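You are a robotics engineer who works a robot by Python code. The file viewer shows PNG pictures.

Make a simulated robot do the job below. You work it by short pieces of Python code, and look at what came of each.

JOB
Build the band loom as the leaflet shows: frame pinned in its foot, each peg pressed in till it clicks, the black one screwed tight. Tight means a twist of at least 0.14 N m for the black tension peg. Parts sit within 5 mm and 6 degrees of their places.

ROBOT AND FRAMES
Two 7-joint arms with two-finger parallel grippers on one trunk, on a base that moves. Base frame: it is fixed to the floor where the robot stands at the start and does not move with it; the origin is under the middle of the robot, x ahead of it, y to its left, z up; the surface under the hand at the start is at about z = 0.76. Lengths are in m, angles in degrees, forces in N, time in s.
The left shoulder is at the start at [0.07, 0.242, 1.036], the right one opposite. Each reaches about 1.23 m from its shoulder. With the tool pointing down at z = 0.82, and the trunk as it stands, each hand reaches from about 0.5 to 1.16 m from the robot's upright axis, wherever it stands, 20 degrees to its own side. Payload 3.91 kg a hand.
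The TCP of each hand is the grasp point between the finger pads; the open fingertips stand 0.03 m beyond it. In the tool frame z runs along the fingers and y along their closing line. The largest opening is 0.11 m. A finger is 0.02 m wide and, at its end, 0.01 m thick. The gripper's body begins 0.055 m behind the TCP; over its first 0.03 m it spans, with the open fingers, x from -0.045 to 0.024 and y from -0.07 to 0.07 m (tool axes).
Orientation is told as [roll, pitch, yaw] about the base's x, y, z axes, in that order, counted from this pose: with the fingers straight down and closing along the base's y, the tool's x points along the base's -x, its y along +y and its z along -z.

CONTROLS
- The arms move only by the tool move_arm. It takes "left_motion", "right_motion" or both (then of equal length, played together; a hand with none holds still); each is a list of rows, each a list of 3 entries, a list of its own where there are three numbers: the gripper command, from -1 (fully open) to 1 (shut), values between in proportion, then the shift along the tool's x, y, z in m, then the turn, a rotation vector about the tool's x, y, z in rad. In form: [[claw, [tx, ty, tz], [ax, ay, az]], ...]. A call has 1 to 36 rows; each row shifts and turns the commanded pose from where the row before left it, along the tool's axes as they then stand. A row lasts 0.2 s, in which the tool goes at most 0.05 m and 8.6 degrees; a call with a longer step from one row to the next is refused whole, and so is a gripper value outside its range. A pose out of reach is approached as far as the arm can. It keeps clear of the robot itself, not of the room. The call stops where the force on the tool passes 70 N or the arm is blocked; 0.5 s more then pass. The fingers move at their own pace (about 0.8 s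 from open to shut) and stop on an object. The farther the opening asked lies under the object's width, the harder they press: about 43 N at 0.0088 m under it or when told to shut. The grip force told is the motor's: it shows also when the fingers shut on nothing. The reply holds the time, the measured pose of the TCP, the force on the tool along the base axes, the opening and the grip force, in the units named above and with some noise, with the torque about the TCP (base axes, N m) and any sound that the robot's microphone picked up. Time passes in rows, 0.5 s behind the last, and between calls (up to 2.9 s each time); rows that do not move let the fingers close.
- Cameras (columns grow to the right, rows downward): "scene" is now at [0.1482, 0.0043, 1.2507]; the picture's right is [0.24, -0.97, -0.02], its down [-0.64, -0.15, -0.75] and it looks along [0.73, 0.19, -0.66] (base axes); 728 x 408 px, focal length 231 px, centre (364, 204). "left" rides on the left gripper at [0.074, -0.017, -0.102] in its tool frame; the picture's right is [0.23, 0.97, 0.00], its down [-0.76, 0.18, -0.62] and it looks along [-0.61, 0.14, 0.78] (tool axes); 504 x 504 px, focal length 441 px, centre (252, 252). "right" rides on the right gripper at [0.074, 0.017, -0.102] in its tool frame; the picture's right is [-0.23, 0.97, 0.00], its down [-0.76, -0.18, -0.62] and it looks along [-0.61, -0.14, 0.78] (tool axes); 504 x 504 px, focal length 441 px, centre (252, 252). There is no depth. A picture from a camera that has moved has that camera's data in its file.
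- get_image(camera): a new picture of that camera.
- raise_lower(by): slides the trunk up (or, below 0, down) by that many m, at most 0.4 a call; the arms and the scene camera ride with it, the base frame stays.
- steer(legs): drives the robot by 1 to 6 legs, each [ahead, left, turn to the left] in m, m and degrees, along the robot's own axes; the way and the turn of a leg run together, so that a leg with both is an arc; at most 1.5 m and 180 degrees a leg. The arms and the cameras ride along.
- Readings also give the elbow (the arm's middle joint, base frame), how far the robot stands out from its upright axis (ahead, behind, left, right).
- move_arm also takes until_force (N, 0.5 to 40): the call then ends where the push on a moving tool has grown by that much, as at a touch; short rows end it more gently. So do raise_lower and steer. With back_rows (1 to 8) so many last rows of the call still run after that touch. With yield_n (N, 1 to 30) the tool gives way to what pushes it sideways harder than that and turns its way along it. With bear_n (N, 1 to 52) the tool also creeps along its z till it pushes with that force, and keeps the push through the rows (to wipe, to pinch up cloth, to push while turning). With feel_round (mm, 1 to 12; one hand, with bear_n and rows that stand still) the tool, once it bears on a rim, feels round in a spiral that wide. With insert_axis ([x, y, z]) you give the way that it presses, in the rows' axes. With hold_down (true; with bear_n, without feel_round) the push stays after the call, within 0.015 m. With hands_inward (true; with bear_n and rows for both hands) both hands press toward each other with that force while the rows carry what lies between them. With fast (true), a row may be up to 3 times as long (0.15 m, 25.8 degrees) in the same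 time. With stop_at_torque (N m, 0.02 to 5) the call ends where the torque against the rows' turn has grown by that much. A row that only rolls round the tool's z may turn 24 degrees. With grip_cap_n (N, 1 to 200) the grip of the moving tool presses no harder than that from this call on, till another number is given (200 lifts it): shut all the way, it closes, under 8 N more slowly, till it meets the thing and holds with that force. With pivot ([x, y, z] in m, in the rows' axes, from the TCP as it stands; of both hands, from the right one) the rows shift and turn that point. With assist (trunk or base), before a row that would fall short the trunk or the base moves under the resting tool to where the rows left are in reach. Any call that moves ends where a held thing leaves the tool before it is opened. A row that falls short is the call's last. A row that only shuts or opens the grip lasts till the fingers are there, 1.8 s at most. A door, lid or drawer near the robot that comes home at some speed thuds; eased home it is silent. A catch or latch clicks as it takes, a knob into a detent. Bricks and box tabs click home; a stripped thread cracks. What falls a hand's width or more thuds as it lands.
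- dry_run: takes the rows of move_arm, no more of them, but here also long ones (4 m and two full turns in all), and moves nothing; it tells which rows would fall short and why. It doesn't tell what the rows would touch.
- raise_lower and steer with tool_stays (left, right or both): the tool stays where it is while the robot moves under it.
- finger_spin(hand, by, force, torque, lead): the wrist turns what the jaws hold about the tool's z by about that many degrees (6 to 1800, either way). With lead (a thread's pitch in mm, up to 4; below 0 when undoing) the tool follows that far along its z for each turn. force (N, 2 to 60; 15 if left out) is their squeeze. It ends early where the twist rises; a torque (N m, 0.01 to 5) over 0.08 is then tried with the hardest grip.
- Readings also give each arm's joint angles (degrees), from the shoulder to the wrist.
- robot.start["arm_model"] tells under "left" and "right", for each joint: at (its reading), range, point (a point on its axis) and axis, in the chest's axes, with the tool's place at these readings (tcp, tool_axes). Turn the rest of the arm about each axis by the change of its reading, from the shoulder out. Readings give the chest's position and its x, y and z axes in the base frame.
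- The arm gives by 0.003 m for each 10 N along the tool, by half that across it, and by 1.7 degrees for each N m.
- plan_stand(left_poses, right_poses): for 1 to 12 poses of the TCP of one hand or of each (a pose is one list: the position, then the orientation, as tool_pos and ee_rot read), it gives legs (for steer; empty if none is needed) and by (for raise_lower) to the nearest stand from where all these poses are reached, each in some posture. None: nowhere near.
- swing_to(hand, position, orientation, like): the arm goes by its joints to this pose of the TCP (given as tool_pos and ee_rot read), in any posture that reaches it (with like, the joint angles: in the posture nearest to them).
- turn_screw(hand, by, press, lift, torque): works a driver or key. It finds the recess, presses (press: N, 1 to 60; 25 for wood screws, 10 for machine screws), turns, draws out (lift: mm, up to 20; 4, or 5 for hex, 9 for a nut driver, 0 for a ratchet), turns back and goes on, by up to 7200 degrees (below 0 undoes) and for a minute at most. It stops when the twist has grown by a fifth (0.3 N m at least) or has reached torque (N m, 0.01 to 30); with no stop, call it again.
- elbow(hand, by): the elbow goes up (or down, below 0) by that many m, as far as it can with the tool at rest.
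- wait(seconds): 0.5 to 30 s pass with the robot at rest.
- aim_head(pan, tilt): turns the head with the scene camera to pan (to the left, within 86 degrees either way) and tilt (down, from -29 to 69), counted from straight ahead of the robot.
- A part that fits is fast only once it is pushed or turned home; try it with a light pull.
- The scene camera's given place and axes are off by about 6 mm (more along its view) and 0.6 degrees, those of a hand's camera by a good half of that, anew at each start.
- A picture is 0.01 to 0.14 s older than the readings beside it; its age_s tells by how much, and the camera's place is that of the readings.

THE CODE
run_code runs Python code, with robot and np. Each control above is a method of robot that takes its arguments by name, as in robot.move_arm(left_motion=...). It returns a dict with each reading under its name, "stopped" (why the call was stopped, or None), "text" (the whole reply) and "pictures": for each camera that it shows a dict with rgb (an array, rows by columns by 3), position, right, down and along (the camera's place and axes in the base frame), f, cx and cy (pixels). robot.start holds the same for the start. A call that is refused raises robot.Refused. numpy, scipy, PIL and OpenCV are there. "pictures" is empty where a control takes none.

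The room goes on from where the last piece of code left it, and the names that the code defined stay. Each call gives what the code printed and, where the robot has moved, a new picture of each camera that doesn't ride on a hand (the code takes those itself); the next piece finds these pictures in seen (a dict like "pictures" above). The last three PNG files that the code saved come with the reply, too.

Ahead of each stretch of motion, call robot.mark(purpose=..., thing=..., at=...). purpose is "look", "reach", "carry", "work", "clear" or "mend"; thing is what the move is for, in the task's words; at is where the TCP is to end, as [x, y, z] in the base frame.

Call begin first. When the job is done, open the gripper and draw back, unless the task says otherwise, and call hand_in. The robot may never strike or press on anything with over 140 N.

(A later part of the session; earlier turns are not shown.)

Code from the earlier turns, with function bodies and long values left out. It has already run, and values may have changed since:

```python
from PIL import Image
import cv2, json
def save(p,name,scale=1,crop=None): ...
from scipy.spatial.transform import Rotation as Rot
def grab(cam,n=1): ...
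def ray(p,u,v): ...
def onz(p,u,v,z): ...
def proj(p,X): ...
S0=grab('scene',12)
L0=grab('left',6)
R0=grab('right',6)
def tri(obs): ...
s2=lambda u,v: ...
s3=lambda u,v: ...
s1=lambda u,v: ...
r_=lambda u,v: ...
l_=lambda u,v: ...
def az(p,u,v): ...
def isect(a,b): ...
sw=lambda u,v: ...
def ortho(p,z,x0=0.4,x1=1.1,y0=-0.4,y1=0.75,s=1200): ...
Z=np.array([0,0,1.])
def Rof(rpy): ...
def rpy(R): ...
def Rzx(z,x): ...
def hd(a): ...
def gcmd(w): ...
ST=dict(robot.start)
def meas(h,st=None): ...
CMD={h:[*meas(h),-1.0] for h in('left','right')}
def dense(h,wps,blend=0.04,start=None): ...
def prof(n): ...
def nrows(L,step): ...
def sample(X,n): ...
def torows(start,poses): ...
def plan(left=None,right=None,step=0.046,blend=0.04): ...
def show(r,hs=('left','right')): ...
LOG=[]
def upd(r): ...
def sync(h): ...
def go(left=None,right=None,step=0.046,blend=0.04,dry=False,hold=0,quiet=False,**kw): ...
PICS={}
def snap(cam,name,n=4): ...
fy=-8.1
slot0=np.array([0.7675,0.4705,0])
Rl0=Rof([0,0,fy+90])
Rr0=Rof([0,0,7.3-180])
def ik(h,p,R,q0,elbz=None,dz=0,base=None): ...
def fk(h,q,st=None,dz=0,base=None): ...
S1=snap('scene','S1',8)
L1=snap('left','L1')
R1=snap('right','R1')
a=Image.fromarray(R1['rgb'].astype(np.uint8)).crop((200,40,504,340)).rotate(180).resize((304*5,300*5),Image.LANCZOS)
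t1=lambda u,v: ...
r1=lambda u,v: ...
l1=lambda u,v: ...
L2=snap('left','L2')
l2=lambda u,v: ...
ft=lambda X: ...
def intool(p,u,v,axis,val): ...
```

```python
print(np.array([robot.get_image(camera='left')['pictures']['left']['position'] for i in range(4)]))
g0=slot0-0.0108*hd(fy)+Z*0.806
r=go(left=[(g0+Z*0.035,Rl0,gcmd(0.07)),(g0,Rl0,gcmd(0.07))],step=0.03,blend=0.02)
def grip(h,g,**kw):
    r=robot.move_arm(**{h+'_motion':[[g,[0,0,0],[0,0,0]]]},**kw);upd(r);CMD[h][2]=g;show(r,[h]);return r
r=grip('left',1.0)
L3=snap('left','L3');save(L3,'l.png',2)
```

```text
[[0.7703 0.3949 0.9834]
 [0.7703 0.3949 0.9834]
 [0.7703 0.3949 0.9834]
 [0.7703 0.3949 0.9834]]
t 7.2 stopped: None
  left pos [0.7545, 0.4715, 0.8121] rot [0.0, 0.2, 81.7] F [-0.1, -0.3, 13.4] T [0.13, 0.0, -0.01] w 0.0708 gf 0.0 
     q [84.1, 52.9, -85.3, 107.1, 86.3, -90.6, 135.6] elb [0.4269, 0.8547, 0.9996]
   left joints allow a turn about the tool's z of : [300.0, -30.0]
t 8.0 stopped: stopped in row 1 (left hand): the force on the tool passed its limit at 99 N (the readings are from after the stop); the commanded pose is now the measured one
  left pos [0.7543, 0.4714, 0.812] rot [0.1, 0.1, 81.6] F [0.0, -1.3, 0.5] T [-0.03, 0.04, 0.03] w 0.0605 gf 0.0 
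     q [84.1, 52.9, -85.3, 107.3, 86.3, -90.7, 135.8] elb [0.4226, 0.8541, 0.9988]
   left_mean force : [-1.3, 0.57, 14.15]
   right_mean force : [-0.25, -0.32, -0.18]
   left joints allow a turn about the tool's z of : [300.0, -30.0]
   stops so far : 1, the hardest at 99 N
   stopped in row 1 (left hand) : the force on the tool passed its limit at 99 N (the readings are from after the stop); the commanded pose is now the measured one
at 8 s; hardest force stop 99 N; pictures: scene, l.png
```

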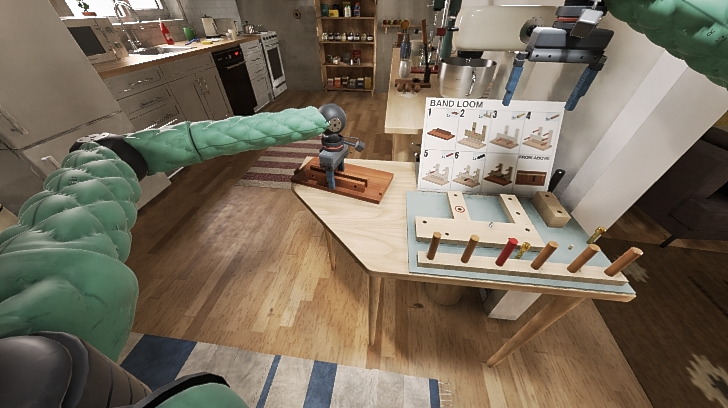

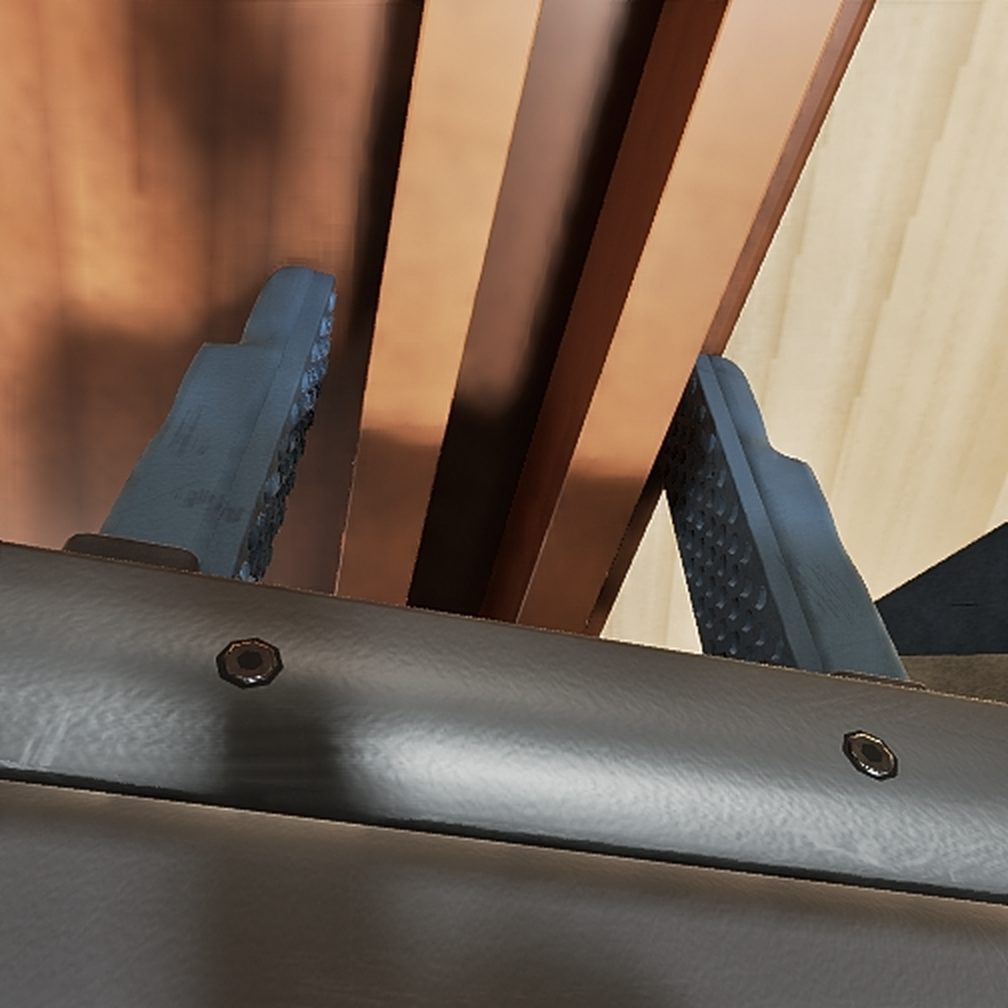

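```python
print(r['text'])
l3=lambda u,v:(L3,u/2,v/2)
for z in(0.802,0.808,0.814):
    print(z)
    for nm,p2,p3 in [('fo',[(482,0),(372,597)],[(424,0),(336,593)]),('fi',[(553,0),(413,606)],[(543,0),(407,605)]),('bi',[(665,0),(479,616)],[(729,0),(518,622)]),('bo',[(735,0),(522,623)],[(844,0),(585,633)])]:
        print(nm,[ft(onz(*l2(*p),z))[0].round(4) for p in p2],[ft(onz(*l3(*p),z))[0].round(4) for p in p3])
for z in(0.77,0.776,0.782):
    print(z,'back',[ft(onz(*l2(*p),z))[0].round(4) for p in[(774,0),(545,628)]],[ft(onz(*l3(*p),z))[0].round(4) for p in[(875,0),(600,635)]])
print(L2['position'],L3['position'])
def match(p,q,mask=None):
    s=cv2.SIFT_create(contrastThreshold=0.01);g=lambda a:cv2.cvtColor(a['rgb'].astype(np.uint8),cv2.COLOR_RGB2GRAY)
    k1,d1=s.detectAndCompute(g(p),None);k2,d2=s.detectAndCompute(g(q),None)
    out=[]
    for a,b in cv2.BFMatcher().knnMatch(d1,d2,k=2):
        if a.distance<0.75*b.distance:
            x=np.array(k1[a.queryIdx].pt)+0.25;y=np.array(k2[a.trainIdx].pt)+0.25
            if np.linalg.norm(x-y)>4: out.append((x,y))
    return out
for A,B in((L0,L1),(L2,L3)):
    for x,y in match(A,B):
        X,e=tri([(A,*x),(B,*y)])
        if np.abs(e).max()<2:print(x.round(),X,e)
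    print()
```

```text
array([-0.1,  0.4])]
[282. 279.] [ 1.7575  0.6902 -0.0152] [array([ 0.1, -0.4]), array([-0.1,  0.4])]
[282. 279.] [ 1.7575  0.6902 -0.0152] [array([ 0.1, -0.4]), array([-0.1,  0.4])]
[283. 258.] [ 1.6661  0.6696 -0.0229] [array([ 0.1, -0.4]), array([-0.1,  0.4])]
[287. 216.] [ 1.4824  0.6303 -0.0128] [array([ 0.2, -0.7]), array([-0.2,  0.7])]
[287. 269.] [ 1.7162  0.7003 -0.0272] [array([ 0.1, -0.4]), array([-0.1,  0.4])]
[289. 253.] [ 1.6402  0.6844 -0.0252] [array([ 0.1, -0.6]), array([-0.1,  0.6])]
[289. 213.] [ 1.4728  0.6378 -0.0176] [array([ 0.1, -0.6]), array([-0.2,  0.7])]
[289. 213.] [ 1.4728  0.6378 -0.0176] [array([ 0.1, -0.6]), array([-0.2,  0.7])]
[290. 255.] [ 1.6456  0.6912 -0.0207] [array([ 0.1, -0.5]), array([-0.1,  0.5])]
[291. 308.] [ 1.8986  0.7692 -0.0218] [array([ 0.1, -0.6]), array([-0.1,  0.6])]
[292. 276.] [ 1.7372  0.7228 -0.0206] [array([ 0.1, -0.6]), array([-0.1,  0.6])]
[292. 312.] [ 1.9107  0.7733 -0.0119] [array([ 0.1, -0.7]), array([-0.2,  0.8])]
[293. 207.] [ 1.4492  0.6445 -0.0238] [array([ 0.2, -0.9]), array([-0.2,  0.9])]
[295. 214.] [ 1.4742  0.6579 -0.0212] [array([ 0.1, -0.6]), array([-0.1,  0.6])]
[296. 233.] [ 1.5477  0.6811 -0.0208] [array([ 0.1, -0.5]), array([-0.1,  0.6])]
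[296. 245.] [ 1.6009  0.6997 -0.0262] [array([ 0.1, -0.5]), array([-0.1,  0.5])]
[296. 251.] [ 1.6226  0.7059 -0.0199] [array([ 0.1, -0.7]), array([-0.2,  0.7])]
[298. 223.] [ 1.5081  0.6768 -0.0204] [array([ 0.1, -0.6]), array([-0.2,  0.7])]
[298. 294.] [ 1.8198  0.7718 -0.0204] [array([ 0.1, -0.5]), array([-0.1,  0.6])]
[299. 242.] [ 1.5818  0.7019 -0.0188] [array([ 0.1, -0.6]), array([-0.2,  0.7])]
[299. 303.] [ 1.8623  0.79   -0.0149] [array([ 0.1, -0.6]), array([-0.1,  0.6])]
[299. 380.] [1.0279 0.4479 0.96  ] [array([ 0.1, -1.1]), array([-0.3,  1.2])]
[300. 282.] [ 1.7615  0.7627 -0.0215] [array([ 0.1, -0.7]), array([-0.2,  0.7])]
[301. 218.] [ 1.4845  0.68   -0.0202] [array([ 0.1, -0.5]), array([-0.1,  0.6])]
[301. 241.] [ 1.5721  0.7067 -0.0157] [array([ 0.1, -0.5]), array([-0.1,  0.6])]
[301. 227.] [ 1.5197  0.6914 -0.0188] [array([ 0.1, -0.3]), array([-0.1,  0.4])]
[301. 205.] [ 1.4331  0.6651 -0.0165] [array([ 0.2, -0.7]), array([-0.2,  0.7])]
[302. 214.] [ 1.4692  0.6802 -0.0196] [array([ 0.1, -0.6]), array([-0.2,  0.7])]
[302. 258.] [ 1.6478  0.7355 -0.018 ] [array([ 0.1, -0.6]), array([-0.1,  0.6])]
[305. 250.] [ 1.6158  0.7365 -0.0271] [array([ 0.1, -0.5]), array([-0.1,  0.5])]
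[306. 293.] [ 1.8058  0.7969 -0.014 ] [array([ 0.1, -0.6]), array([-0.1,  0.6])]
[306. 300.] [ 1.8462  0.8145 -0.0239] [array([ 0.1, -0.7]), array([-0.2,  0.8])]
[307. 211.] [ 1.4543  0.6928 -0.0216] [array([ 0.2, -0.9]), array([-0.2,  1. ])]
[308. 277.] [ 1.727   0.7815 -0.02  ] [array([ 0.1, -0.7]), array([-0.2,  0.7])]
[308. 260.] [ 1.6444  0.7563 -0.0114] [array([ 0.2, -0.8]), array([-0.2,  0.8])]
[310. 295.] [ 1.8108  0.8152 -0.0151] [array([ 0.1, -0.5]), array([-0.1,  0.5])]
[311. 211.] [ 1.4485  0.7043 -0.0169] [array([ 0.2, -0.7]), array([-0.2,  0.8])]
[311. 283.] [ 1.7517  0.8021 -0.016 ] [array([ 0.2, -0.9]), array([-0.2,  0.9])]
[313. 220.] [ 1.4852  0.724  -0.0191] [array([ 0.1, -0.5]), array([-0.1,  0.5])]
[315. 299.] [ 1.8321  0.845  -0.0235] [array([ 0.1, -0.6]), array([-0.1,  0.6])]
[318. 265.] [ 1.6755  0.8054 -0.0282] [array([ 0. , -0.2]), array([-0.1,  0.2])]
[320. 205.] [ 1.4201  0.7259 -0.018 ] [array([ 0.2, -0.6]), array([-0.2,  0.7])]
[323. 259.] [ 1.6258  0.8037 -0.0068] [array([ 0.1, -0.5]), array([-0.1,  0.5])]
[323. 259.] [ 1.6258  0.8037 -0.0068] [array([ 0.1, -0.5]), array([-0.1,  0.5])]
[323. 200.] [ 1.399   0.7286 -0.0148] [array([ 0.1, -0.6]), array([-0.1,  0.6])]
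[324. 269.] [ 1.6815  0.8295 -0.027 ] [array([ 0.3, -1.4]), array([-0.4,  1.5])]
[328. 307.] [ 1.8621  0.9071 -0.0181] [array([ 0.1, -0.4]), array([-0.1,  0.4])]
[328. 299.] [ 1.8217  0.8944 -0.0218] [array([ 0.1, -0.6]), array([-0.1,  0.6])]
[331. 297.] [ 1.8048  0.9002 -0.0199] [array([ 0.1, -0.6]), array([-0.1,  0.7])]
[332. 245.] [ 1.5693  0.8203 -0.0232] [array([ 0.1, -0.6]), array([-0.1,  0.6])]
[334. 243.] [ 1.5582  0.8207 -0.0201] [array([ 0.2, -0.7]), array([-0.2,  0.7])]
[334. 298.] [ 1.8137  0.9144 -0.0225] [array([ 0.1, -0.6]), array([-0.1,  0.7])]
[334. 303.] [ 1.851   0.9307 -0.0356] [array([ 0.1, -0.4]), array([-0.1,  0.4])]
[335. 280.] [ 1.7226  0.8841 -0.0201] [array([ 0.1, -0.6]), array([-0.1,  0.6])]
[335. 274.] [ 1.697   0.8776 -0.0264] [array([ 0.1, -0.7]), array([-0.2,  0.7])]
[335. 254.] [ 1.6028  0.8426 -0.0168] [array([ 0.2, -0.8]), array([-0.2,  0.9])]
[337. 250.] [ 1.5875  0.8428 -0.0216] [array([ 0.2, -0.7]), array([-0.2,  0.7])]
[337.  79.] [0.8313 0.441  0.7727] [array([ 0.3, -1. ]), array([-0.1,  1.2])]
[339. 287.] [ 1.7518  0.9104 -0.0208] [array([ 0.1, -0.4]), array([-0.1,  0.5])]
[341.  96.] [0.8457 0.4497 0.7729] [array([ 0.3, -1.1]), array([-0.1,  1.2])]
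[342. 237.] [ 1.523   0.8378 -0.0114] [array([ 0.1, -0.5]), array([-0.1,  0.5])]
[347. 288.] [ 1.7436  0.937  -0.0133] [array([ 0.2, -0.8]), array([-0.2,  0.8])]
[348. 277.] [ 1.6983  0.9273 -0.0202] [array([ 0.1, -0.6]), array([-0.1,  0.6])]
[350. 313.] [ 1.8791  1.0039 -0.0256] [array([ 0.1, -0.5]), array([-0.1,  0.5])]
[350. 217.] [ 1.4467  0.8379 -0.0233] [array([ 0.1, -0.5]), array([-0.1,  0.5])]
[354. 311.] [ 1.8607  1.0125 -0.0205] [array([ 0.1, -0.7]), array([-0.1,  0.7])]
[354. 283.] [ 1.7078  0.9507 -0.0039] [array([0., 0.]), array([-0., -0.])]
[355. 281.] [ 1.7077  0.9561 -0.0211] [array([ 0.2, -0.8]), array([-0.2,  0.8])]
[356. 271.] [ 1.6609  0.9425 -0.0179] [array([ 0.1, -0.6]), array([-0.1,  0.6])]
[357. 305.] [ 1.8266  1.01   -0.016 ] [array([ 0. , -0.1]), array([-0. ,  0.1])]
[357. 292.] [ 1.7558  0.9848 -0.0184] [array([ 0.1, -0.7]), array([-0.2,  0.7])]
[359. 267.] [ 1.6395  0.944  -0.0172] [array([ 0.1, -0.6]), array([-0.1,  0.7])]
[359. 267.] [ 1.6395  0.944  -0.0172] [array([ 0.1, -0.6]), array([-0.1,  0.7])]
[362. 272.] [ 1.6651  0.9704 -0.0225] [array([ 0.1, -0.6]), array([-0.1,  0.6])]
[363. 244.] [ 1.5421  0.9237 -0.0231] [array([ 0.2, -0.6]), array([-0.2,  0.7])]
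[368. 275.] [ 1.6719  0.9968 -0.0246] [array([ 0.1, -0.6]), array([-0.1,  0.6])]
[370. 248.] [ 1.552   0.9502 -0.0188] [array([ 0.2, -0.6]), array([-0.2,  0.6])]
[371. 288.] [ 1.7349  1.035  -0.0265] [array([ 0.2, -0.9]), array([-0.2,  0.9])]
[372. 253.] [ 1.5731  0.9704 -0.0227] [array([ 0.2, -0.8]), array([-0.2,  0.8])]
[377. 274.] [ 1.6607  1.0232 -0.0213] [array([ 0.2, -0.7]), array([-0.2,  0.7])]
[377. 242.] [ 1.5232  0.9676 -0.0235] [array([ 0.2, -0.6]), array([-0.2,  0.6])]
[377. 242.] [ 1.5232  0.9676 -0.0235] [array([ 0.2, -0.6]), array([-0.2,  0.6])]
[377. 271.] [ 1.6479  1.0214 -0.0245] [array([ 0.1, -0.5]), array([-0.1,  0.5])]
[379. 242.] [ 1.5226  0.9743 -0.0238] [array([ 0.2, -0.6]), array([-0.2,  0.7])]
[380. 268.] [ 1.6306  1.0247 -0.0216] [array([ 0.2, -0.7]), array([-0.2,  0.7])]
[383. 255.] [ 1.5702  1.0074 -0.0182] [array([ 0.2, -0.7]), array([-0.2,  0.7])]
[383. 262.] [ 1.5996  1.0218 -0.0206] [array([ 0.1, -0.5]), array([-0.1,  0.5])]
[385. 306.] [ 1.8091  1.1246 -0.0255] [array([ 0.1, -0.6]), array([-0.1,  0.6])]
[392. 327.] [ 1.9098  1.194  -0.0175] [array([ 0.1, -0.6]), array([-0.1,  0.6])]
[393.  97.] [0.8353 0.4983 0.7721] [array([ 0.4, -1. ]), array([-0.2,  1.2])]
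[403. 314.] [ 1.8292  1.207  -0.0198] [array([ 0.1, -0.7]), array([-0.1,  0.7])]
[404.  72.] [0.8128 0.499  0.7706] [array([ 0.4, -1. ]), array([-0.2,  1.1])]
[410.  78.] [0.8153 0.505  0.7744] [array([ 0.4, -1.2]), array([-0.2,  1.4])]
[435.  74.] [0.8071 0.526  0.773 ] [array([ 0.5, -1.2]), array([-0.2,  1.4])]
[456.  75.] [0.8034 0.5443 0.7745] [array([ 0.4, -0.9]), array([-0.2,  1.1])]

[400.  87.] [0.6945 0.4572 0.769 ] [array([-1.1,  0.6]), array([ 1.6, -0.7])]
[412.  90.] [0.6809 0.4629 0.7513] [array([ 0.4, -0.2]), array([-0.5,  0.3])]
[414.  97.] [0.6808 0.4651 0.756 ] [array([-0.2,  0.1]), array([ 0.2, -0.1])]
[461. 183.] [0.6341 0.5147 0.7503] [array([ 0.6, -0.3]), array([-0.8,  0.3])]
at 8 s; pictures: none, as the robot has not moved
```

```python
for z in(0.802,0.808,0.814):
    print(z)
    for nm,p2,p3 in [('fo',[(482,0),(372,597)],[(424,0),(336,593)]),('fi',[(553,0),(413,606)],[(543,0),(407,605)]),('bi',[(665,0),(479,616)],[(729,0),(518,622)]),('bo',[(735,0),(522,623)],[(844,0),(585,633)])]:
        print(nm,np.array([ft(onz(*l2(*p),z))[0] for p in p2]),np.array([ft(onz(*l3(*p),z))[0] for p in p3]))
for z in(0.77,0.776,0.782):
    print(z,'back',np.array([ft(onz(*l2(*p),z))[0] for p in[(774,0),(545,628)]]),np.array([ft(onz(*l3(*p),z))[0] for p in[(875,0),(600,635)]]))
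print(L2['position'],L3['position'])
for A,B in((L0,L1),(R0,R1),(S0,S1)):
    zs=[]
    for x,y in match(A,B):
        X,e=tri([(A,*x),(B,*y)])
        if np.abs(e).max()<1.5 and abs(X[2])<0.08:zs.append(X)
    zs=np.array(zs)
    if len(zs)>3:print(len(zs),np.median(zs,0),np.linalg.lstsq(np.c_[zs[:,:2]-A['position'][:2],np.ones(len(zs))],zs[:,2],rcond=None)[0])
print(r['text'])
```

```text
0.802
fo [0.0112 0.0105] [0.0096 0.0091]
fi [-0.0013 -0.0015] [-0.0033 -0.0035]
bi [-0.021  -0.0209] [-0.0235 -0.0238]
bo [-0.0334 -0.0338] [-0.036  -0.0364]
0.808
fo [0.0112 0.0106] [0.0093 0.0089]
fi [-0.0008 -0.001 ] [-0.0029 -0.0031]
bi [-0.0199 -0.0198] [-0.022  -0.0223]
bo [-0.0318 -0.0322] [-0.0338 -0.0342]
0.814
fo [0.0113 0.0107] [0.0091 0.0087]
fi [-0.0003 -0.0005] [-0.0025 -0.0026]
bi [-0.0188 -0.0186] [-0.0205 -0.0207]
bo [-0.0303 -0.0306] [-0.0316 -0.032 ]
0.77 back [-0.0497 -0.0504] [-0.052  -0.0519]
0.776 back [-0.0479 -0.0486] [-0.0496 -0.0495]
0.782 back [-0.0461 -0.0469] [-0.0472 -0.0472]
[0.7703 0.3949 0.9834] [0.7616 0.3954 0.9138]
148 [ 1.6603  0.6902 -0.0189] [-0.001  -0.0053 -0.0162]
201 [ 0.6468  0.3405 -0.0058] [ 0.0009 -0.0021 -0.005 ]
time: 8.0
left_tool_pos: [0.7543, 0.4714, 0.812]
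left_ee_rot: [0.1, 0.1, 81.6]
left_force: [0.0, -1.3, 0.5]
left_mean force: [-1.3, 0.57, 14.15]
left_wrist_torque: [-0.03, 0.04, 0.03]
left_gripper_width: 0.0605
left_finger_force: 0.0
left_joint angles: [84.1, 52.9, -85.3, 107.3, 86.3, -90.7, 135.8]
left_elbow: [0.4226, 0.8541, 0.9988]
right_tool_pos: [0.7147, -0.0104, 1.1172]
right_ee_rot: [0.0, 0.1, 0.0]
right_force: [0.0, -0.1, -0.5]
right_mean force: [-0.25, -0.32, -0.18]
right_wrist_torque: [0.02, -0.02, 0.01]
right_gripper_width: 0.1101
right_finger_force: 0.0
right_joint angles: [95.8, 44.8, -66.2, 105.0, -78.2, 115.4, -116.3]
right_elbow: [0.4732, -0.3981, 1.0862]
left joints allow a turn about the tool's z of: [300.0, -30.0]
trunk travel left (down, up): [-0.476, 0.464]
robot x, y, heading: [0.0034, 0.2016, -0.0]
stands out: [0.814, 0.27, 0.738, 0.693]
chest position: [0.0085, 0.2027, 1.0347]
chest axes: [[1.0, 0.001, -0.0091], [-0.001, 1.0, -0.0003], [0.0091, 0.0003, 1.0]]
head pan, tilt: [13.7, 40.9]
stops so far: 1, the hardest at 99 N
stopped in row 1 (left hand): the force on the tool passed its limit at 99 N (the readings are from after the stop); the commanded pose is now the measured one
at 8 s; pictures: none, as the robot has not moved
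```

```python
def camnom(h):
    s=1 if h=='left' else -1
    a=np.array([-0.6068,s*0.1412,0.7822]);a/=np.linalg.norm(a);rr=np.array([s*0.2266,0.974,0]);rr-=a*(a@rr);rr/=np.linalg.norm(rr)
    return np.array([0.0737,-s*0.01715,-0.1017]),np.c_[rr,np.cross(a,rr),a]
def toolof(p,h):
    t,Q=camnom(h);M=Rot.from_matrix(np.c_[p['right'],p['down'],p['along']]).as_matrix()@Q.T
    return np.array(p['position'])-M@t,M
def exact(h): return toolof(robot.get_image(camera=h)['pictures'][h],h)
def sync(h): CMD[h][0],CMD[h][1]=exact(h)
def snap(cam,name,n=4):
    p=grab(cam,n)
    if cam!='scene':p['tp'],p['tR']=toolof(p,cam);p['w']=ST[cam+'_gripper_width']
    p['cam']=cam;PICS[name]=p;return p
for p in PICS.values():
    if p['cam']!='scene':p['tp'],p['tR']=toolof(p,p['cam'])
def show(r,hs=('left','right')):
    print('t',r.get('time'),'stopped:',r.get('stopped'))
    for h in hs:
        p,R=exact(h)
        print(' ',h,p,rpy(R).round(1),'F',r[h+'_force'],'T',r[h+'_wrist_torque'],'w',r[h+'_gripper_width'],'gf',r[h+'_finger_force'],'q',np.round(r[h+'_joint angles']).astype(int),'elb',np.round(r[h+'_elbow'],2))
    for k in r:
        if k not in robot.start and k!='pictures' and 'joints allow' not in k and not k.startswith('stop'): print('  ',k,':',r[k])
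sync('left');print(CMD['left'][0],ft(CMD['left'][0]))
r=go(left=[(slot0-0.0126*hd(fy)+Z*0.818,Rl0,gcmd(0.06))])
if np.linalg.norm(r['left_force'])<3:
    r=grip('left',1.0)
L4=snap('left','L4');save(L4,'l.png',2)
```

```text
[0.7552 0.4707 0.812 ] [-0.0122 -0.0016  0.812 ]
t 8.6 stopped: None
  left [0.7544 0.473  0.8176] [ 0.1  0.1 81.8] F [-0.6, -0.2, 0.1] T [0.0, -0.02, 0.01] w 0.0605 gf 0.1 q [ 84  53 -85 107  87 -91 136] elb [0.42 0.85 1.  ]
t 9.6 stopped: None
  left [0.7566 0.472  0.8186] [-0.   0.2 82. ] F [-1.2, 1.5, 2.8] T [0.12, 0.35, -0.36] w 0.0429 gf 42.8 q [ 84  53 -85 107  87 -91 136] elb [0.42 0.85 1.  ]
   left_mean force : [0.04, 0.08, 0.4]
   right_mean force : [0.02, 0.09, -0.12]
at 10 s; pictures: scene, l.png
```

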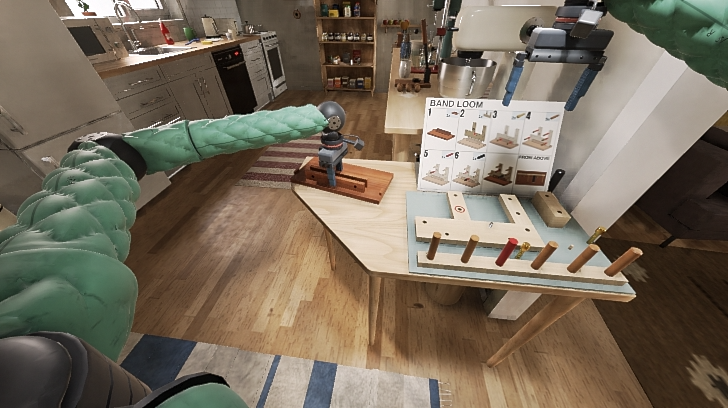

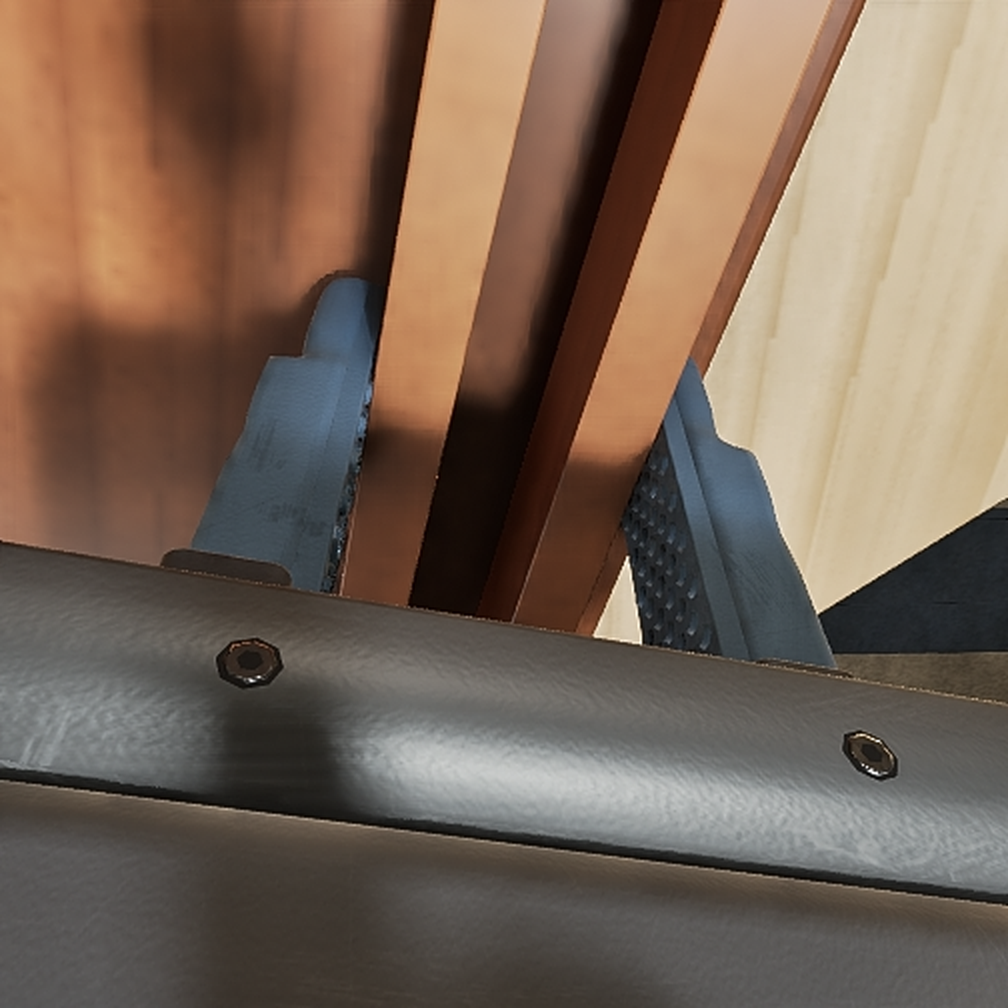

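```python
print(exact('right')[0],R1['tp'],[l['right_tool_pos'] for l in LOG],[l['right_ee_rot'] for l in LOG],[l['left_tool_pos'] for l in LOG[-3:]])
q=robot.get_image(camera='right');print(q['text'],q['taken'])
TH=20;n=hd(TH);u=np.cross(n,Z)
sc=np.array([0.86,0.475,0])
for a in(-.168,.168):
    for b in(-.131,.035):print(sc+a*u+b*n)
pc=slot0+0.036*hd(fy)
def lw(a,z,cen): return (cen-0.048*hd(a)+Z*z,Rof([0,0,a+90]),1.0)
pc1=sc-0.048*n
W=[(CMD['left'][0]+Z*0.025,Rl0,1.0)]+[lw(fy+(TH-180-fy)*f,0.848,pc+(pc1-pc)*f) for f in(0.25,0.5,0.75,1)]+[lw(TH-180,0.826,pc1)]
P=go(left=W,dry=True,step=0.04,blend=0.02)
```

```text
[ 0.7158 -0.0124  1.1165] [ 0.7156 -0.0124  1.1169] [[0.7141, -0.0116, 1.1179], [0.7141, -0.0117, 1.1179], [0.7146, -0.0122, 1.118], [0.7147, -0.0104, 1.1172], [0.7147, -0.0105, 1.1168], [0.7148, -0.0105, 1.1167]] [[0.0, 0.1, 0.0], [0.0, 0.1, 0.0], [0.0, 0.0, 0.0], [0.0, 0.1, 0.0], [0.0, 0.1, 0.0], [0.0, 0.1, 0.0]] [[0.7543, 0.4714, 0.812], [0.7555, 0.4736, 0.8167], [0.7556, 0.4737, 0.817]]
taken 
[0.6794 0.5881 0.    ]
[0.8354 0.6448 0.    ]
[0.7944 0.2723 0.    ]
[0.9503 0.3291 0.    ]
26 rows; every row is in reach
at 10 s; pictures: scene
```

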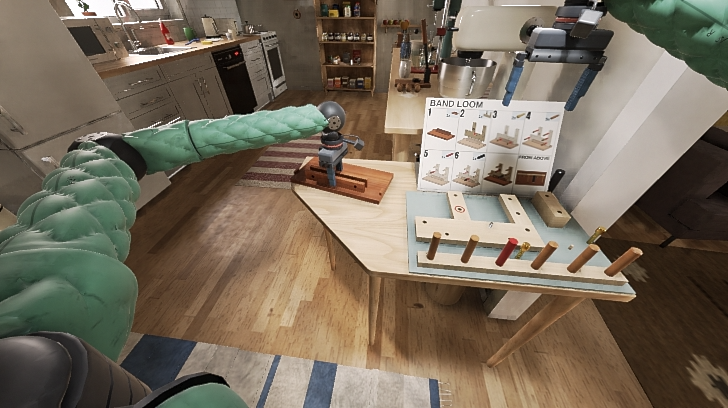

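```python
robot.mark(purpose='carry',thing='foot',at=[0.86,0.475,0.818])
r=go(left=W,step=0.04,blend=0.02)
print(exact('right')[0],r['right_tool_pos'],r['left_tool_pos'])
L5=snap('left','L5');save(L5,'l.png',1.5)
```

```text
t 15.4 stopped: None
  left [0.8603 0.4753 0.826 ] [ -0.1  -0.1 -69.6] F [0.3, -0.4, -10.1] T [0.17, -0.34, -0.03] w 0.0429 gf 43.3 q [ 86  46 -86  91  87 -91 -24] elb [0.48 0.8  1.01]
[ 0.7158 -0.0124  1.1164] [0.7159, -0.0123, 1.1166] [0.8613, 0.4753, 0.8247]
at 15 s; pictures: scene, l.png
```

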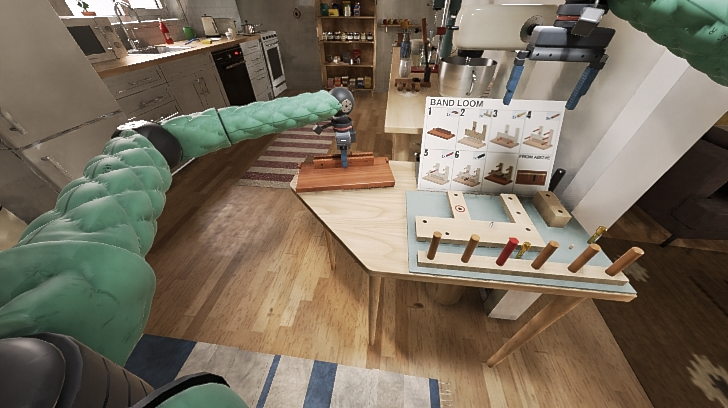

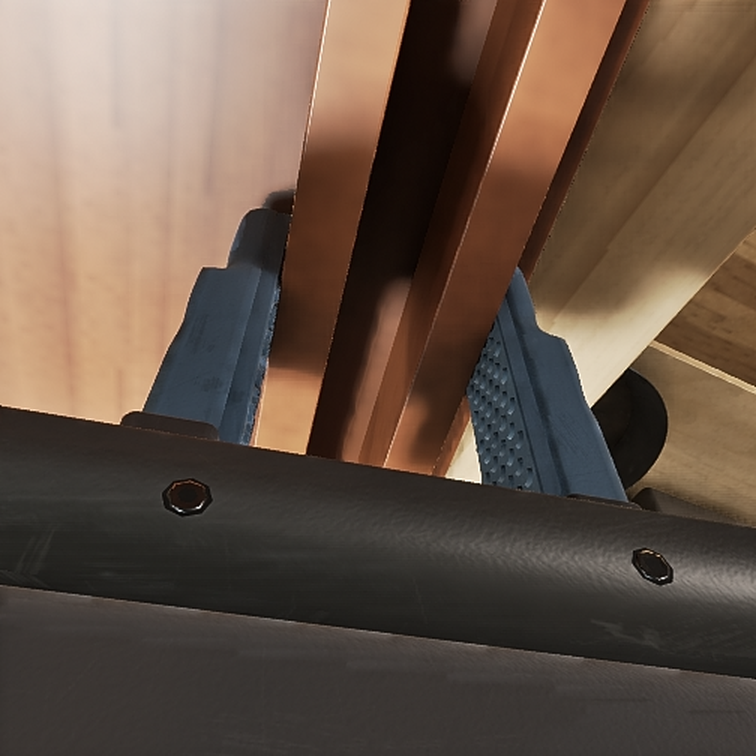

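```python
r=go(left=[(CMD['left'][0]-Z*0.012,None)],step=0.002,until_force=7)
L6=snap('left','L6')
```

```text
t 17.4 stopped: stopped in row 8 (left hand): the force on the tool changed by as much as was asked; the commanded pose now lies on the row's line, as far along as the tool got
  left [0.8612 0.4761 0.8179] [ -0.1   0.1 -70. ] F [-0.6, -0.1, -9.2] T [0.11, -0.28, 0.08] w 0.0429 gf 43.2 q [ 86  46 -86  91  87 -91 -25] elb [0.48 0.81 1.  ]
at 17 s; pictures: scene
```

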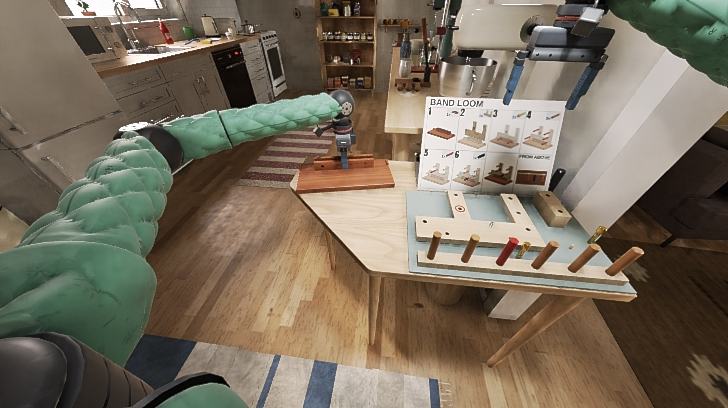

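```python
r=go(left=[(CMD['left'][0]-Z*0.002,None)],step=0.002)
footgrip=exact('left')
robot.mark(purpose='clear',thing='foot',at=(sc-0.20*u+Z*1.02).tolist())
r=grip('left',gcmd(0.07))
L7=snap('left','L7')
if np.linalg.norm(r['left_force'])<3:
    sync('left')
    r=go(left=[(CMD['left'][0]+Z*0.07,None),(sc-0.20*u+0.012*n+Z*1.02,Rof([0,0,TH-90]))])
    L8=snap('left','L8');save(L8,'l.png',2)
```

```text
t 18.1 stopped: None
  left [0.8606 0.4753 0.8171] [ -0.1  -0.  -70.1] F [1.1, -1.8, -4.6] T [0.27, -0.44, 0.06] w 0.0429 gf 43.4 q [ 86  46 -86  91  87 -91 -25] elb [0.48 0.81 1.  ]
t 19.2 stopped: None
  left [0.8608 0.4752 0.8173] [ -0.2  -0.1 -70.2] F [0.2, 0.0, 1.1] T [0.02, 0.0, -0.01] w 0.0698 gf 0.1 q [ 86  46 -86  91  87 -91 -25] elb [0.48 0.81 1.  ]
   left_mean force : [0.25, -0.2, -2.31]
   right_mean force : [0.02, -0.32, -0.09]
t 21.4 stopped: None
  left [0.8001 0.6671 1.0182] [ -0.1   0.1 -69.7] F [-0.4, -0.4, -0.1] T [-0.01, 0.0, -0.01] w 0.0698 gf 0.0 q [  97   60  -80   92   94 -105  -37] elb [0.37 0.9  1.08]
at 21 s; pictures: scene, l.png
```

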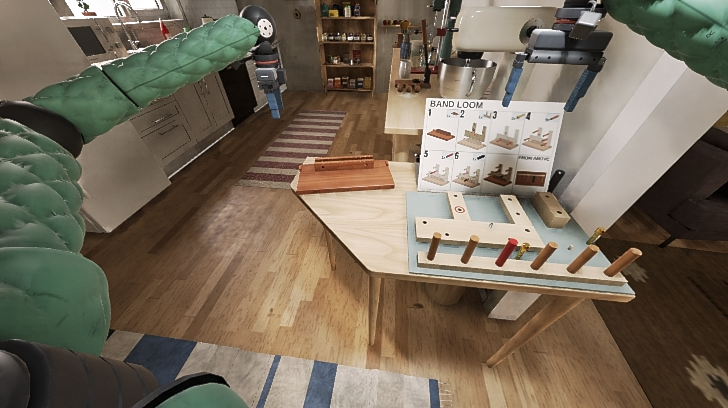

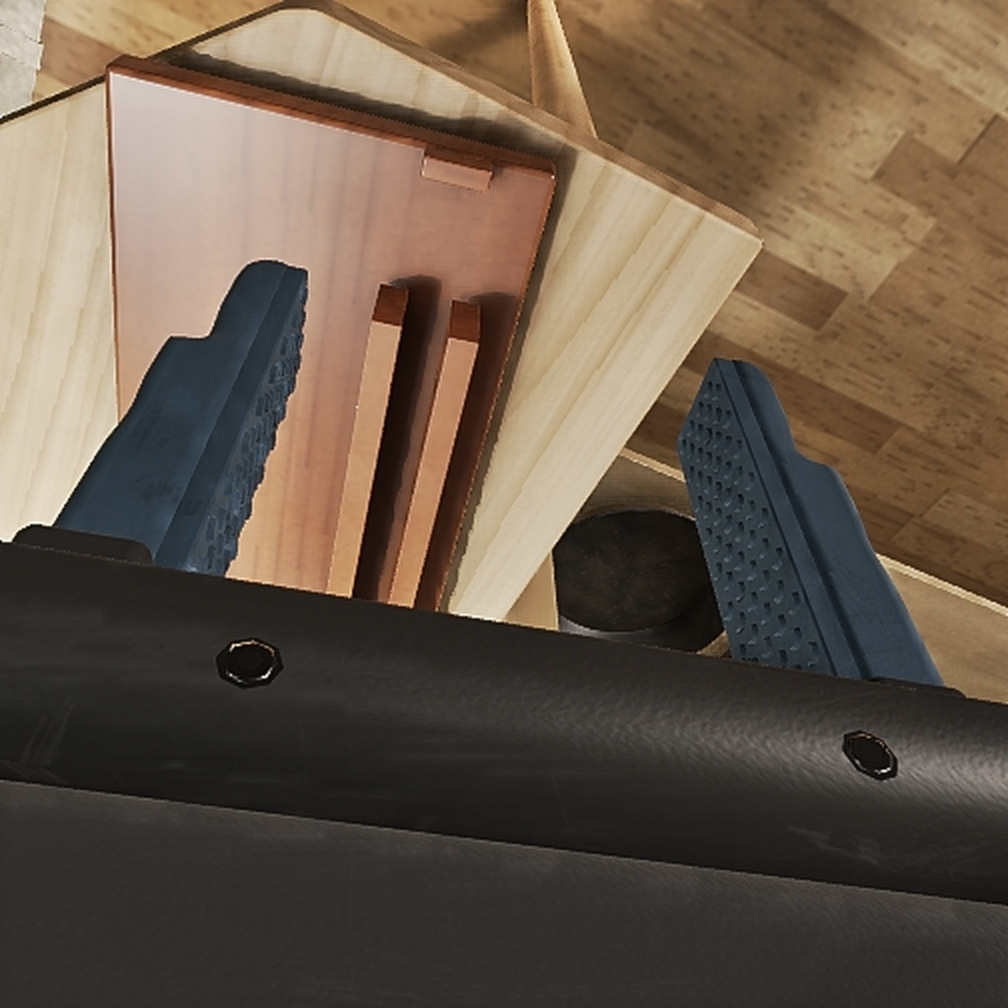

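```python
S2=snap('scene','S2',8)
q0=np.array(ST['right_joint angles']);print(fk('right',q0)[0],exact('right')[0])
hov=np.array([0.677,0.066,0.94])
q1,e,el=ik('right',hov,Rr0,[95,45,-90,116,89,-82,-118],elbz=1.1);print(q1,e,el)
for f in np.linspace(0,1,9):
    p,R,pts=fk('right',q0+(q1-q0)*f);print(p,R[:,2],pts[5])
```

```text
[ 0.7147 -0.0104  1.1164] [ 0.7156 -0.0102  1.1185]
[ 100.   45.  -90.  116.   99.  -93. -116.] 0.0 [ 0.48 -0.39  1.1 ]
[ 0.7147 -0.0104  1.1164] [-0.0025 -0.0008 -1.0001] [ 0.7152 -0.0102  1.3065]
[0.6773 0.0966 1.1244] [-0.1861  0.4911 -0.8511] [0.7127 0.0034 1.2861]
[0.6514 0.1752 1.1798] [-0.3057  0.8391 -0.4501] [0.7095 0.0158 1.2653]
[0.6719 0.214  1.2442] [-0.1779  0.9841  0.0004] [0.7058 0.027  1.2442]
[0.7368 0.2184 1.2668] [0.187  0.9545 0.2323] [0.7013 0.037  1.2227]
[0.8059 0.1999 1.2184] [0.5776 0.8112 0.092 ] [0.6962 0.0458 1.2009]
[0.8282 0.1668 1.1138] [ 0.7248  0.5971 -0.344 ] [0.6905 0.0533 1.1791]
[0.7782 0.1215 1.0042] [ 0.4957  0.3252 -0.8054] [0.684  0.0597 1.1572]
[0.677  0.0649 0.9454] [ 0.0001  0.0004 -1.0001] [0.6769 0.0648 1.1354]
at 21 s; pictures: none, as the robot has not moved
```

```python
robot.mark(purpose='reach',thing='frame',at=[0.677,0.066,0.805])
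try:
    r=robot.swing_to(hand='right',position=hov.tolist(),orientation=rpy(Rr0).tolist(),like=q1.tolist());upd(r);show(r,['right']);sync('right')
    R2=snap('right','R2');save(R2,'r.png',2)
except robot.Refused as e:print(e)
```

```text
t 28.6 stopped: None
  right [0.6762 0.0661 0.9392] [  -0.     0.2 -172.7] F [-0.6, -0.2, -0.5] T [-0.02, 0.02, 0.01] w 0.1101 gf 0.1 q [ 101   45  -92  116   99  -91 -116] elb [ 0.47 -0.4   1.11]
at 29 s; pictures: scene, r.png
```

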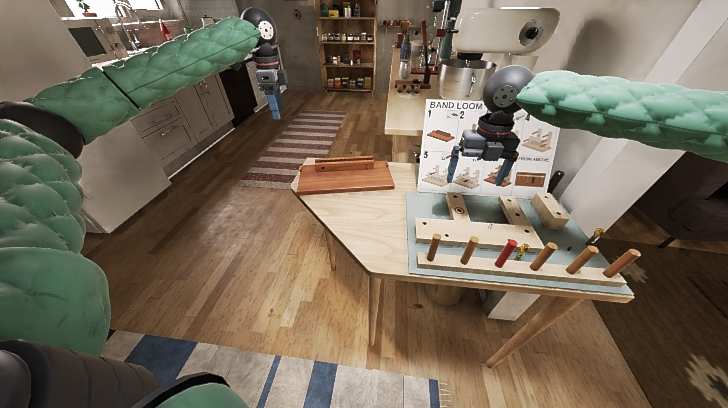

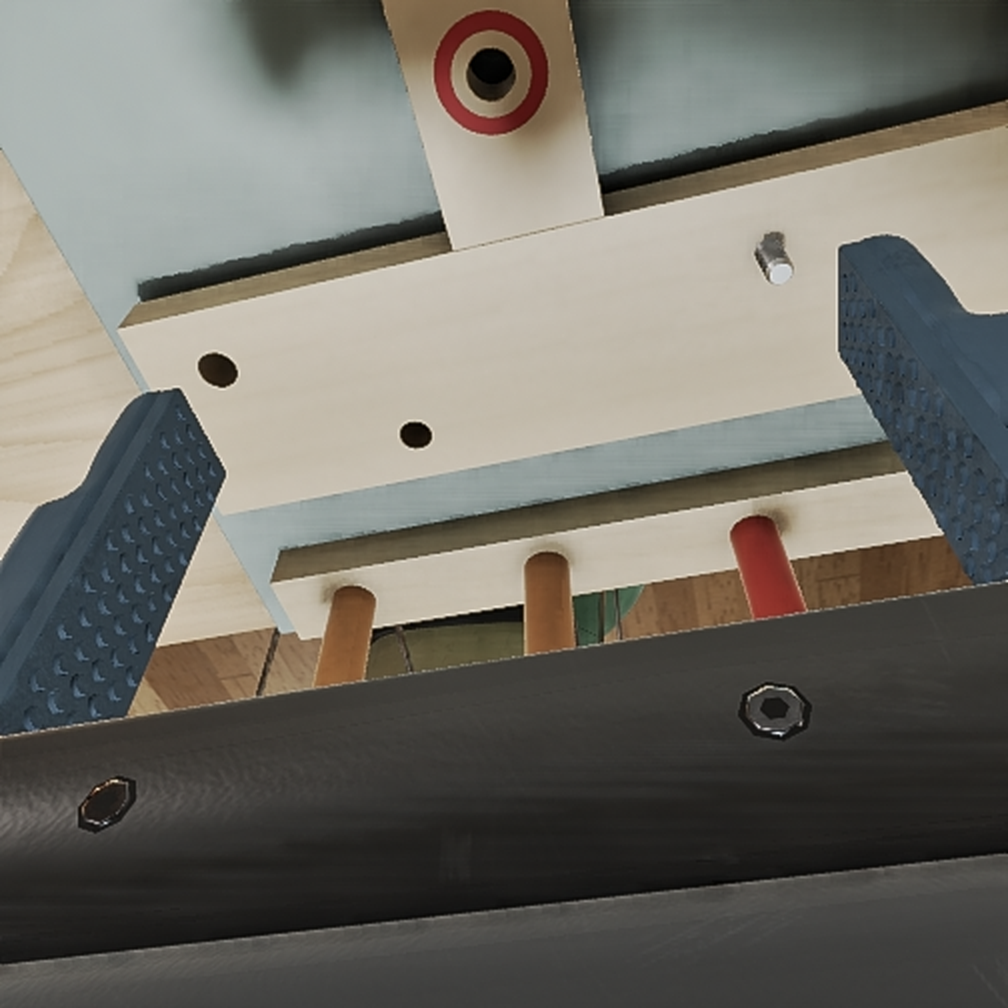

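```python
r2=lambda u,v:(R2,u/2,v/2)
ty=7.3
tf=lambda X:np.array([X@hd(ty),X@hd(ty+90),X[2]])
for z in(0.785,0.795):
    print(z)
    for nm,o in dict(R=r2(491,73),A=r2(218,370),P1=r2(416,435),mL=r2(453,251),mR=r2(605,216),mL2=r2(382,0),mR2=r2(568,0),railTL=r2(119,327),railT=r2(1007,125),BL=r2(222,516),Bot=r2(862,396),stud=r2(770,245),B=r1(722,87),C=r1(390,213),D=r1(327,78),mTL=r1(780,117),mTR=r1(686,152),rTR=r1(370,270),C0=r_(814,114)).items():
        print(' ',nm,tf(onz(*o,z)))
print(tf(R2['tp']))
print('back corner',[tf(onz(*r2(139,301),z)) for z in(0.765,0.77,0.775,0.78)])
print('mat corner',tri([r2(281,633),t1(517,733),s2(47,742)]))
print('rack',tri([r2(273,582),t1(551,650),s2(122,605)]),tri([r2(301,640),t1(551,692),s2(100,675)]))
print('A',tri([r2(218,370),t1(577,532),s2(219,426)]),'R',tri([r2(491,73),t1(717,481),s2(478,343)]))
```

```text
0.785
  R [ 0.699  -0.0212  0.785 ]
  A [0.6316 0.088  0.785 ]
  P1 [0.592  0.0316 0.785 ]
  mL [0.6535 0.0016 0.785 ]
  mR [ 0.6538 -0.0448  0.785 ]
  mL2 [0.7219 0.0018 0.785 ]
  mR2 [ 0.7112 -0.0444  0.785 ]
  railTL [0.6533 0.1123 0.785 ]
  railT [ 0.6539 -0.157   0.785 ]
  BL [0.5735 0.1129 0.785 ]
  Bot [ 0.5732 -0.1196  0.785 ]
  stud [ 0.6338 -0.0917  0.785 ]
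  B [ 0.7669 -0.019   0.785 ]
  C [ 0.7671 -0.1858  0.785 ]
  D [ 0.7007 -0.1863  0.785 ]
  mTL [0.7892 0.0036 0.785 ]
  mTR [ 0.7894 -0.041   0.785 ]
  rTR [ 0.7907 -0.2082  0.785 ]
  C0 [ 0.7684 -0.1812  0.785 ]
0.795
  R [ 0.7011 -0.0218  0.795 ]
  A [0.6363 0.0831 0.795 ]
  P1 [0.5983 0.0289 0.795 ]
  mL [0.6574 0.0001 0.795 ]
  mR [ 0.6576 -0.0445  0.795 ]
  mL2 [0.7231 0.0003 0.795 ]
  mR2 [ 0.7128 -0.0441  0.795 ]
  railTL [0.6572 0.1064 0.795 ]
  railT [ 0.6577 -0.1523  0.795 ]
  BL [0.5805 0.107  0.795 ]
  Bot [ 0.5802 -0.1164  0.795 ]
  stud [ 0.6385 -0.0896  0.795 ]
  B [ 0.7639 -0.0204  0.795 ]
  C [ 0.7641 -0.1833  0.795 ]
  D [ 0.6993 -0.1838  0.795 ]
  mTL [0.7857 0.0018 0.795 ]
  mTR [ 0.7859 -0.0418  0.795 ]
  rTR [ 0.7871 -0.2051  0.795 ]
  C0 [ 0.7648 -0.1834  0.795 ]
[ 0.6791 -0.0203  0.9392]
back corner [array([0.6529, 0.1126, 0.765 ]), array([0.6547, 0.1099, 0.77  ]), array([0.6565, 0.1072, 0.775 ]), array([0.6583, 0.1045, 0.78  ])]
mat corner (array([0.4695, 0.1899, 0.7637]), [array([-1. , -0.5]), array([0.8, 0.2]), array([-0.5,  0.1])])
rack (array([0.5199, 0.1761, 0.7848]), [array([-1.7, -0.5]), array([ 0.9, -0.1]), array([-0.5,  0.4])]) (array([0.487 , 0.1733, 0.7856]), [array([-2.4, -0.6]), array([1.3, 0.4]), array([-0.5,  0. ])])
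A (array([0.6189, 0.1662, 0.7906]), [array([-1.9, -0.7]), array([0.8, 0.2]), array([-0.4, -0. ])]) R (array([0.6975, 0.0689, 0.7895]), [array([-2.6, -0.8]), array([0.7, 0.1]), array([-0.2,  0. ])])
at 29 s; pictures: none, as the robot has not moved
```

```python
T=lambda a,b,z:a*hd(ty)+b*hd(ty+90)+Z*z
r=go(right=[(T(0.676,-0.022,0.83),Rr0,gcmd(0.068))],step=0.04)
R3=snap('right','R3');save(R3,'r.png',2)
```

```text
t 29.8 stopped: None
  right [0.6732 0.0648 0.8295] [   0.1   -0.3 -172.7] F [-0.4, 0.2, 0.2] T [-0.02, -0.01, -0.02] w 0.0673 gf 0.0 q [  94   45  -96  118   91  -86 -115] elb [ 0.48 -0.4   1.06]
at 30 s; pictures: scene, r.png
```

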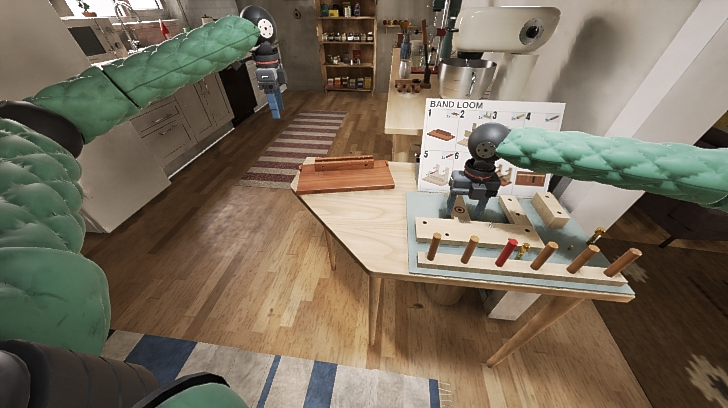

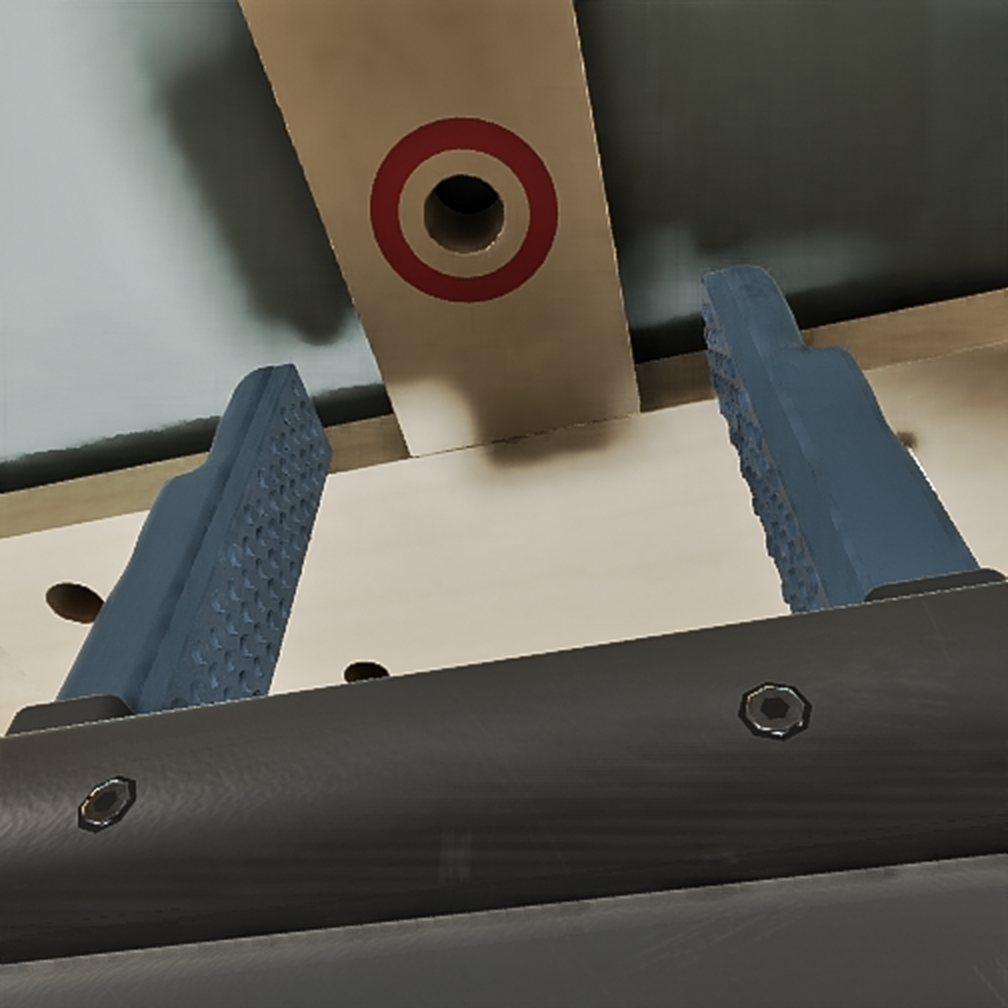

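```python
r3=lambda u,v:(R3,u/2,v/2)
for nm,o in dict(R=[r2(491,73),r3(464,214)],A=[r2(218,370),r3(77,603)],mL=[r2(453,251),r3(412,457)],mR=[r2(605,216),r3(640,412)],P1=[r2(416,435),r3(367,675)]).items():
    X,e=tri(o);print(nm,tf(X),e)
for z in(0.785,0.79,0.795):
    print(z,'ring dia',np.linalg.norm(onz(*r2(434,73),z)-onz(*r2(548,73),z)),np.linalg.norm(onz(*r3(371,210),z)-onz(*r3(558,210),z)),'hole',np.linalg.norm(onz(*r3(424,214),z)-onz(*r3(504,214),z)))
print([tf(onz(*r3(0,494),z)) for z in(0.77,0.775)],tf(onz(*r3(0,538),0.793)))
```

```text
R [ 0.7008 -0.0212  0.7927] [array([-1. , -0.2]), array([1.8, 0.3])]
A [0.6352 0.085  0.7919] [array([-0.7, -0.4]), array([1.1, 0.4])]
mL [0.6562 0.0011 0.7913] [array([-0.8, -0.2]), array([1.3, 0.2])]
mR [ 0.6556 -0.0439  0.7899] [array([-1.3,  0.3]), array([ 2.1, -0.5])]
P1 [0.5956 0.0308 0.7902] [array([-0.9, -0.2]), array([1.3, 0.2])]
0.785 ring dia 0.0304544325846059 0.031277335259254614 hole 0.013419222707272497
0.79 ring dia 0.029860083783188912 0.0302047243107205 hole 0.012959029884663709
0.795 ring dia 0.02926573498177195 0.029132113362186397 hole 0.012498837062054909
[array([0.6538, 0.1035, 0.77  ]), array([0.6568, 0.0991, 0.775 ])] [0.6573 0.0898 0.793 ]
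at 30 s; pictures: none, as the robot has not moved
```

```python
sync('right')
r=go(right=[(T(0.675,-0.0215,0.803),Rr0,gcmd(0.062))],step=0.008,until_force=4)
if not r['stopped'] and np.linalg.norm(r['right_force'])<3:
    r=grip('right',1.0)
R4=snap('right','R4');save(R4,'r.png',1.5)
```

```text
t 31.7 stopped: None
  right [0.6736 0.062  0.8046] [   0.2    0.  -172.6] F [-0.3, -0.3, 0.0] T [0.01, -0.04, -0.01] w 0.0615 gf 0.2 q [  92   45  -97  118   88  -84 -115] elb [ 0.48 -0.4   1.04]
t 32.9 stopped: None
  right [0.6741 0.0632 0.8044] [  -0.2   -0.1 -172.7] F [-0.3, -2.9, 4.4] T [-0.3, 0.42, 0.03] w 0.0445 gf 42.5 q [  92   45  -97  118   89  -84 -115] elb [ 0.48 -0.4   1.04]
   left_mean force : [-0.03, 0.07, 0.06]
   right_mean force : [-0.05, -0.43, 0.94]
at 33 s; pictures: scene, r.png
```

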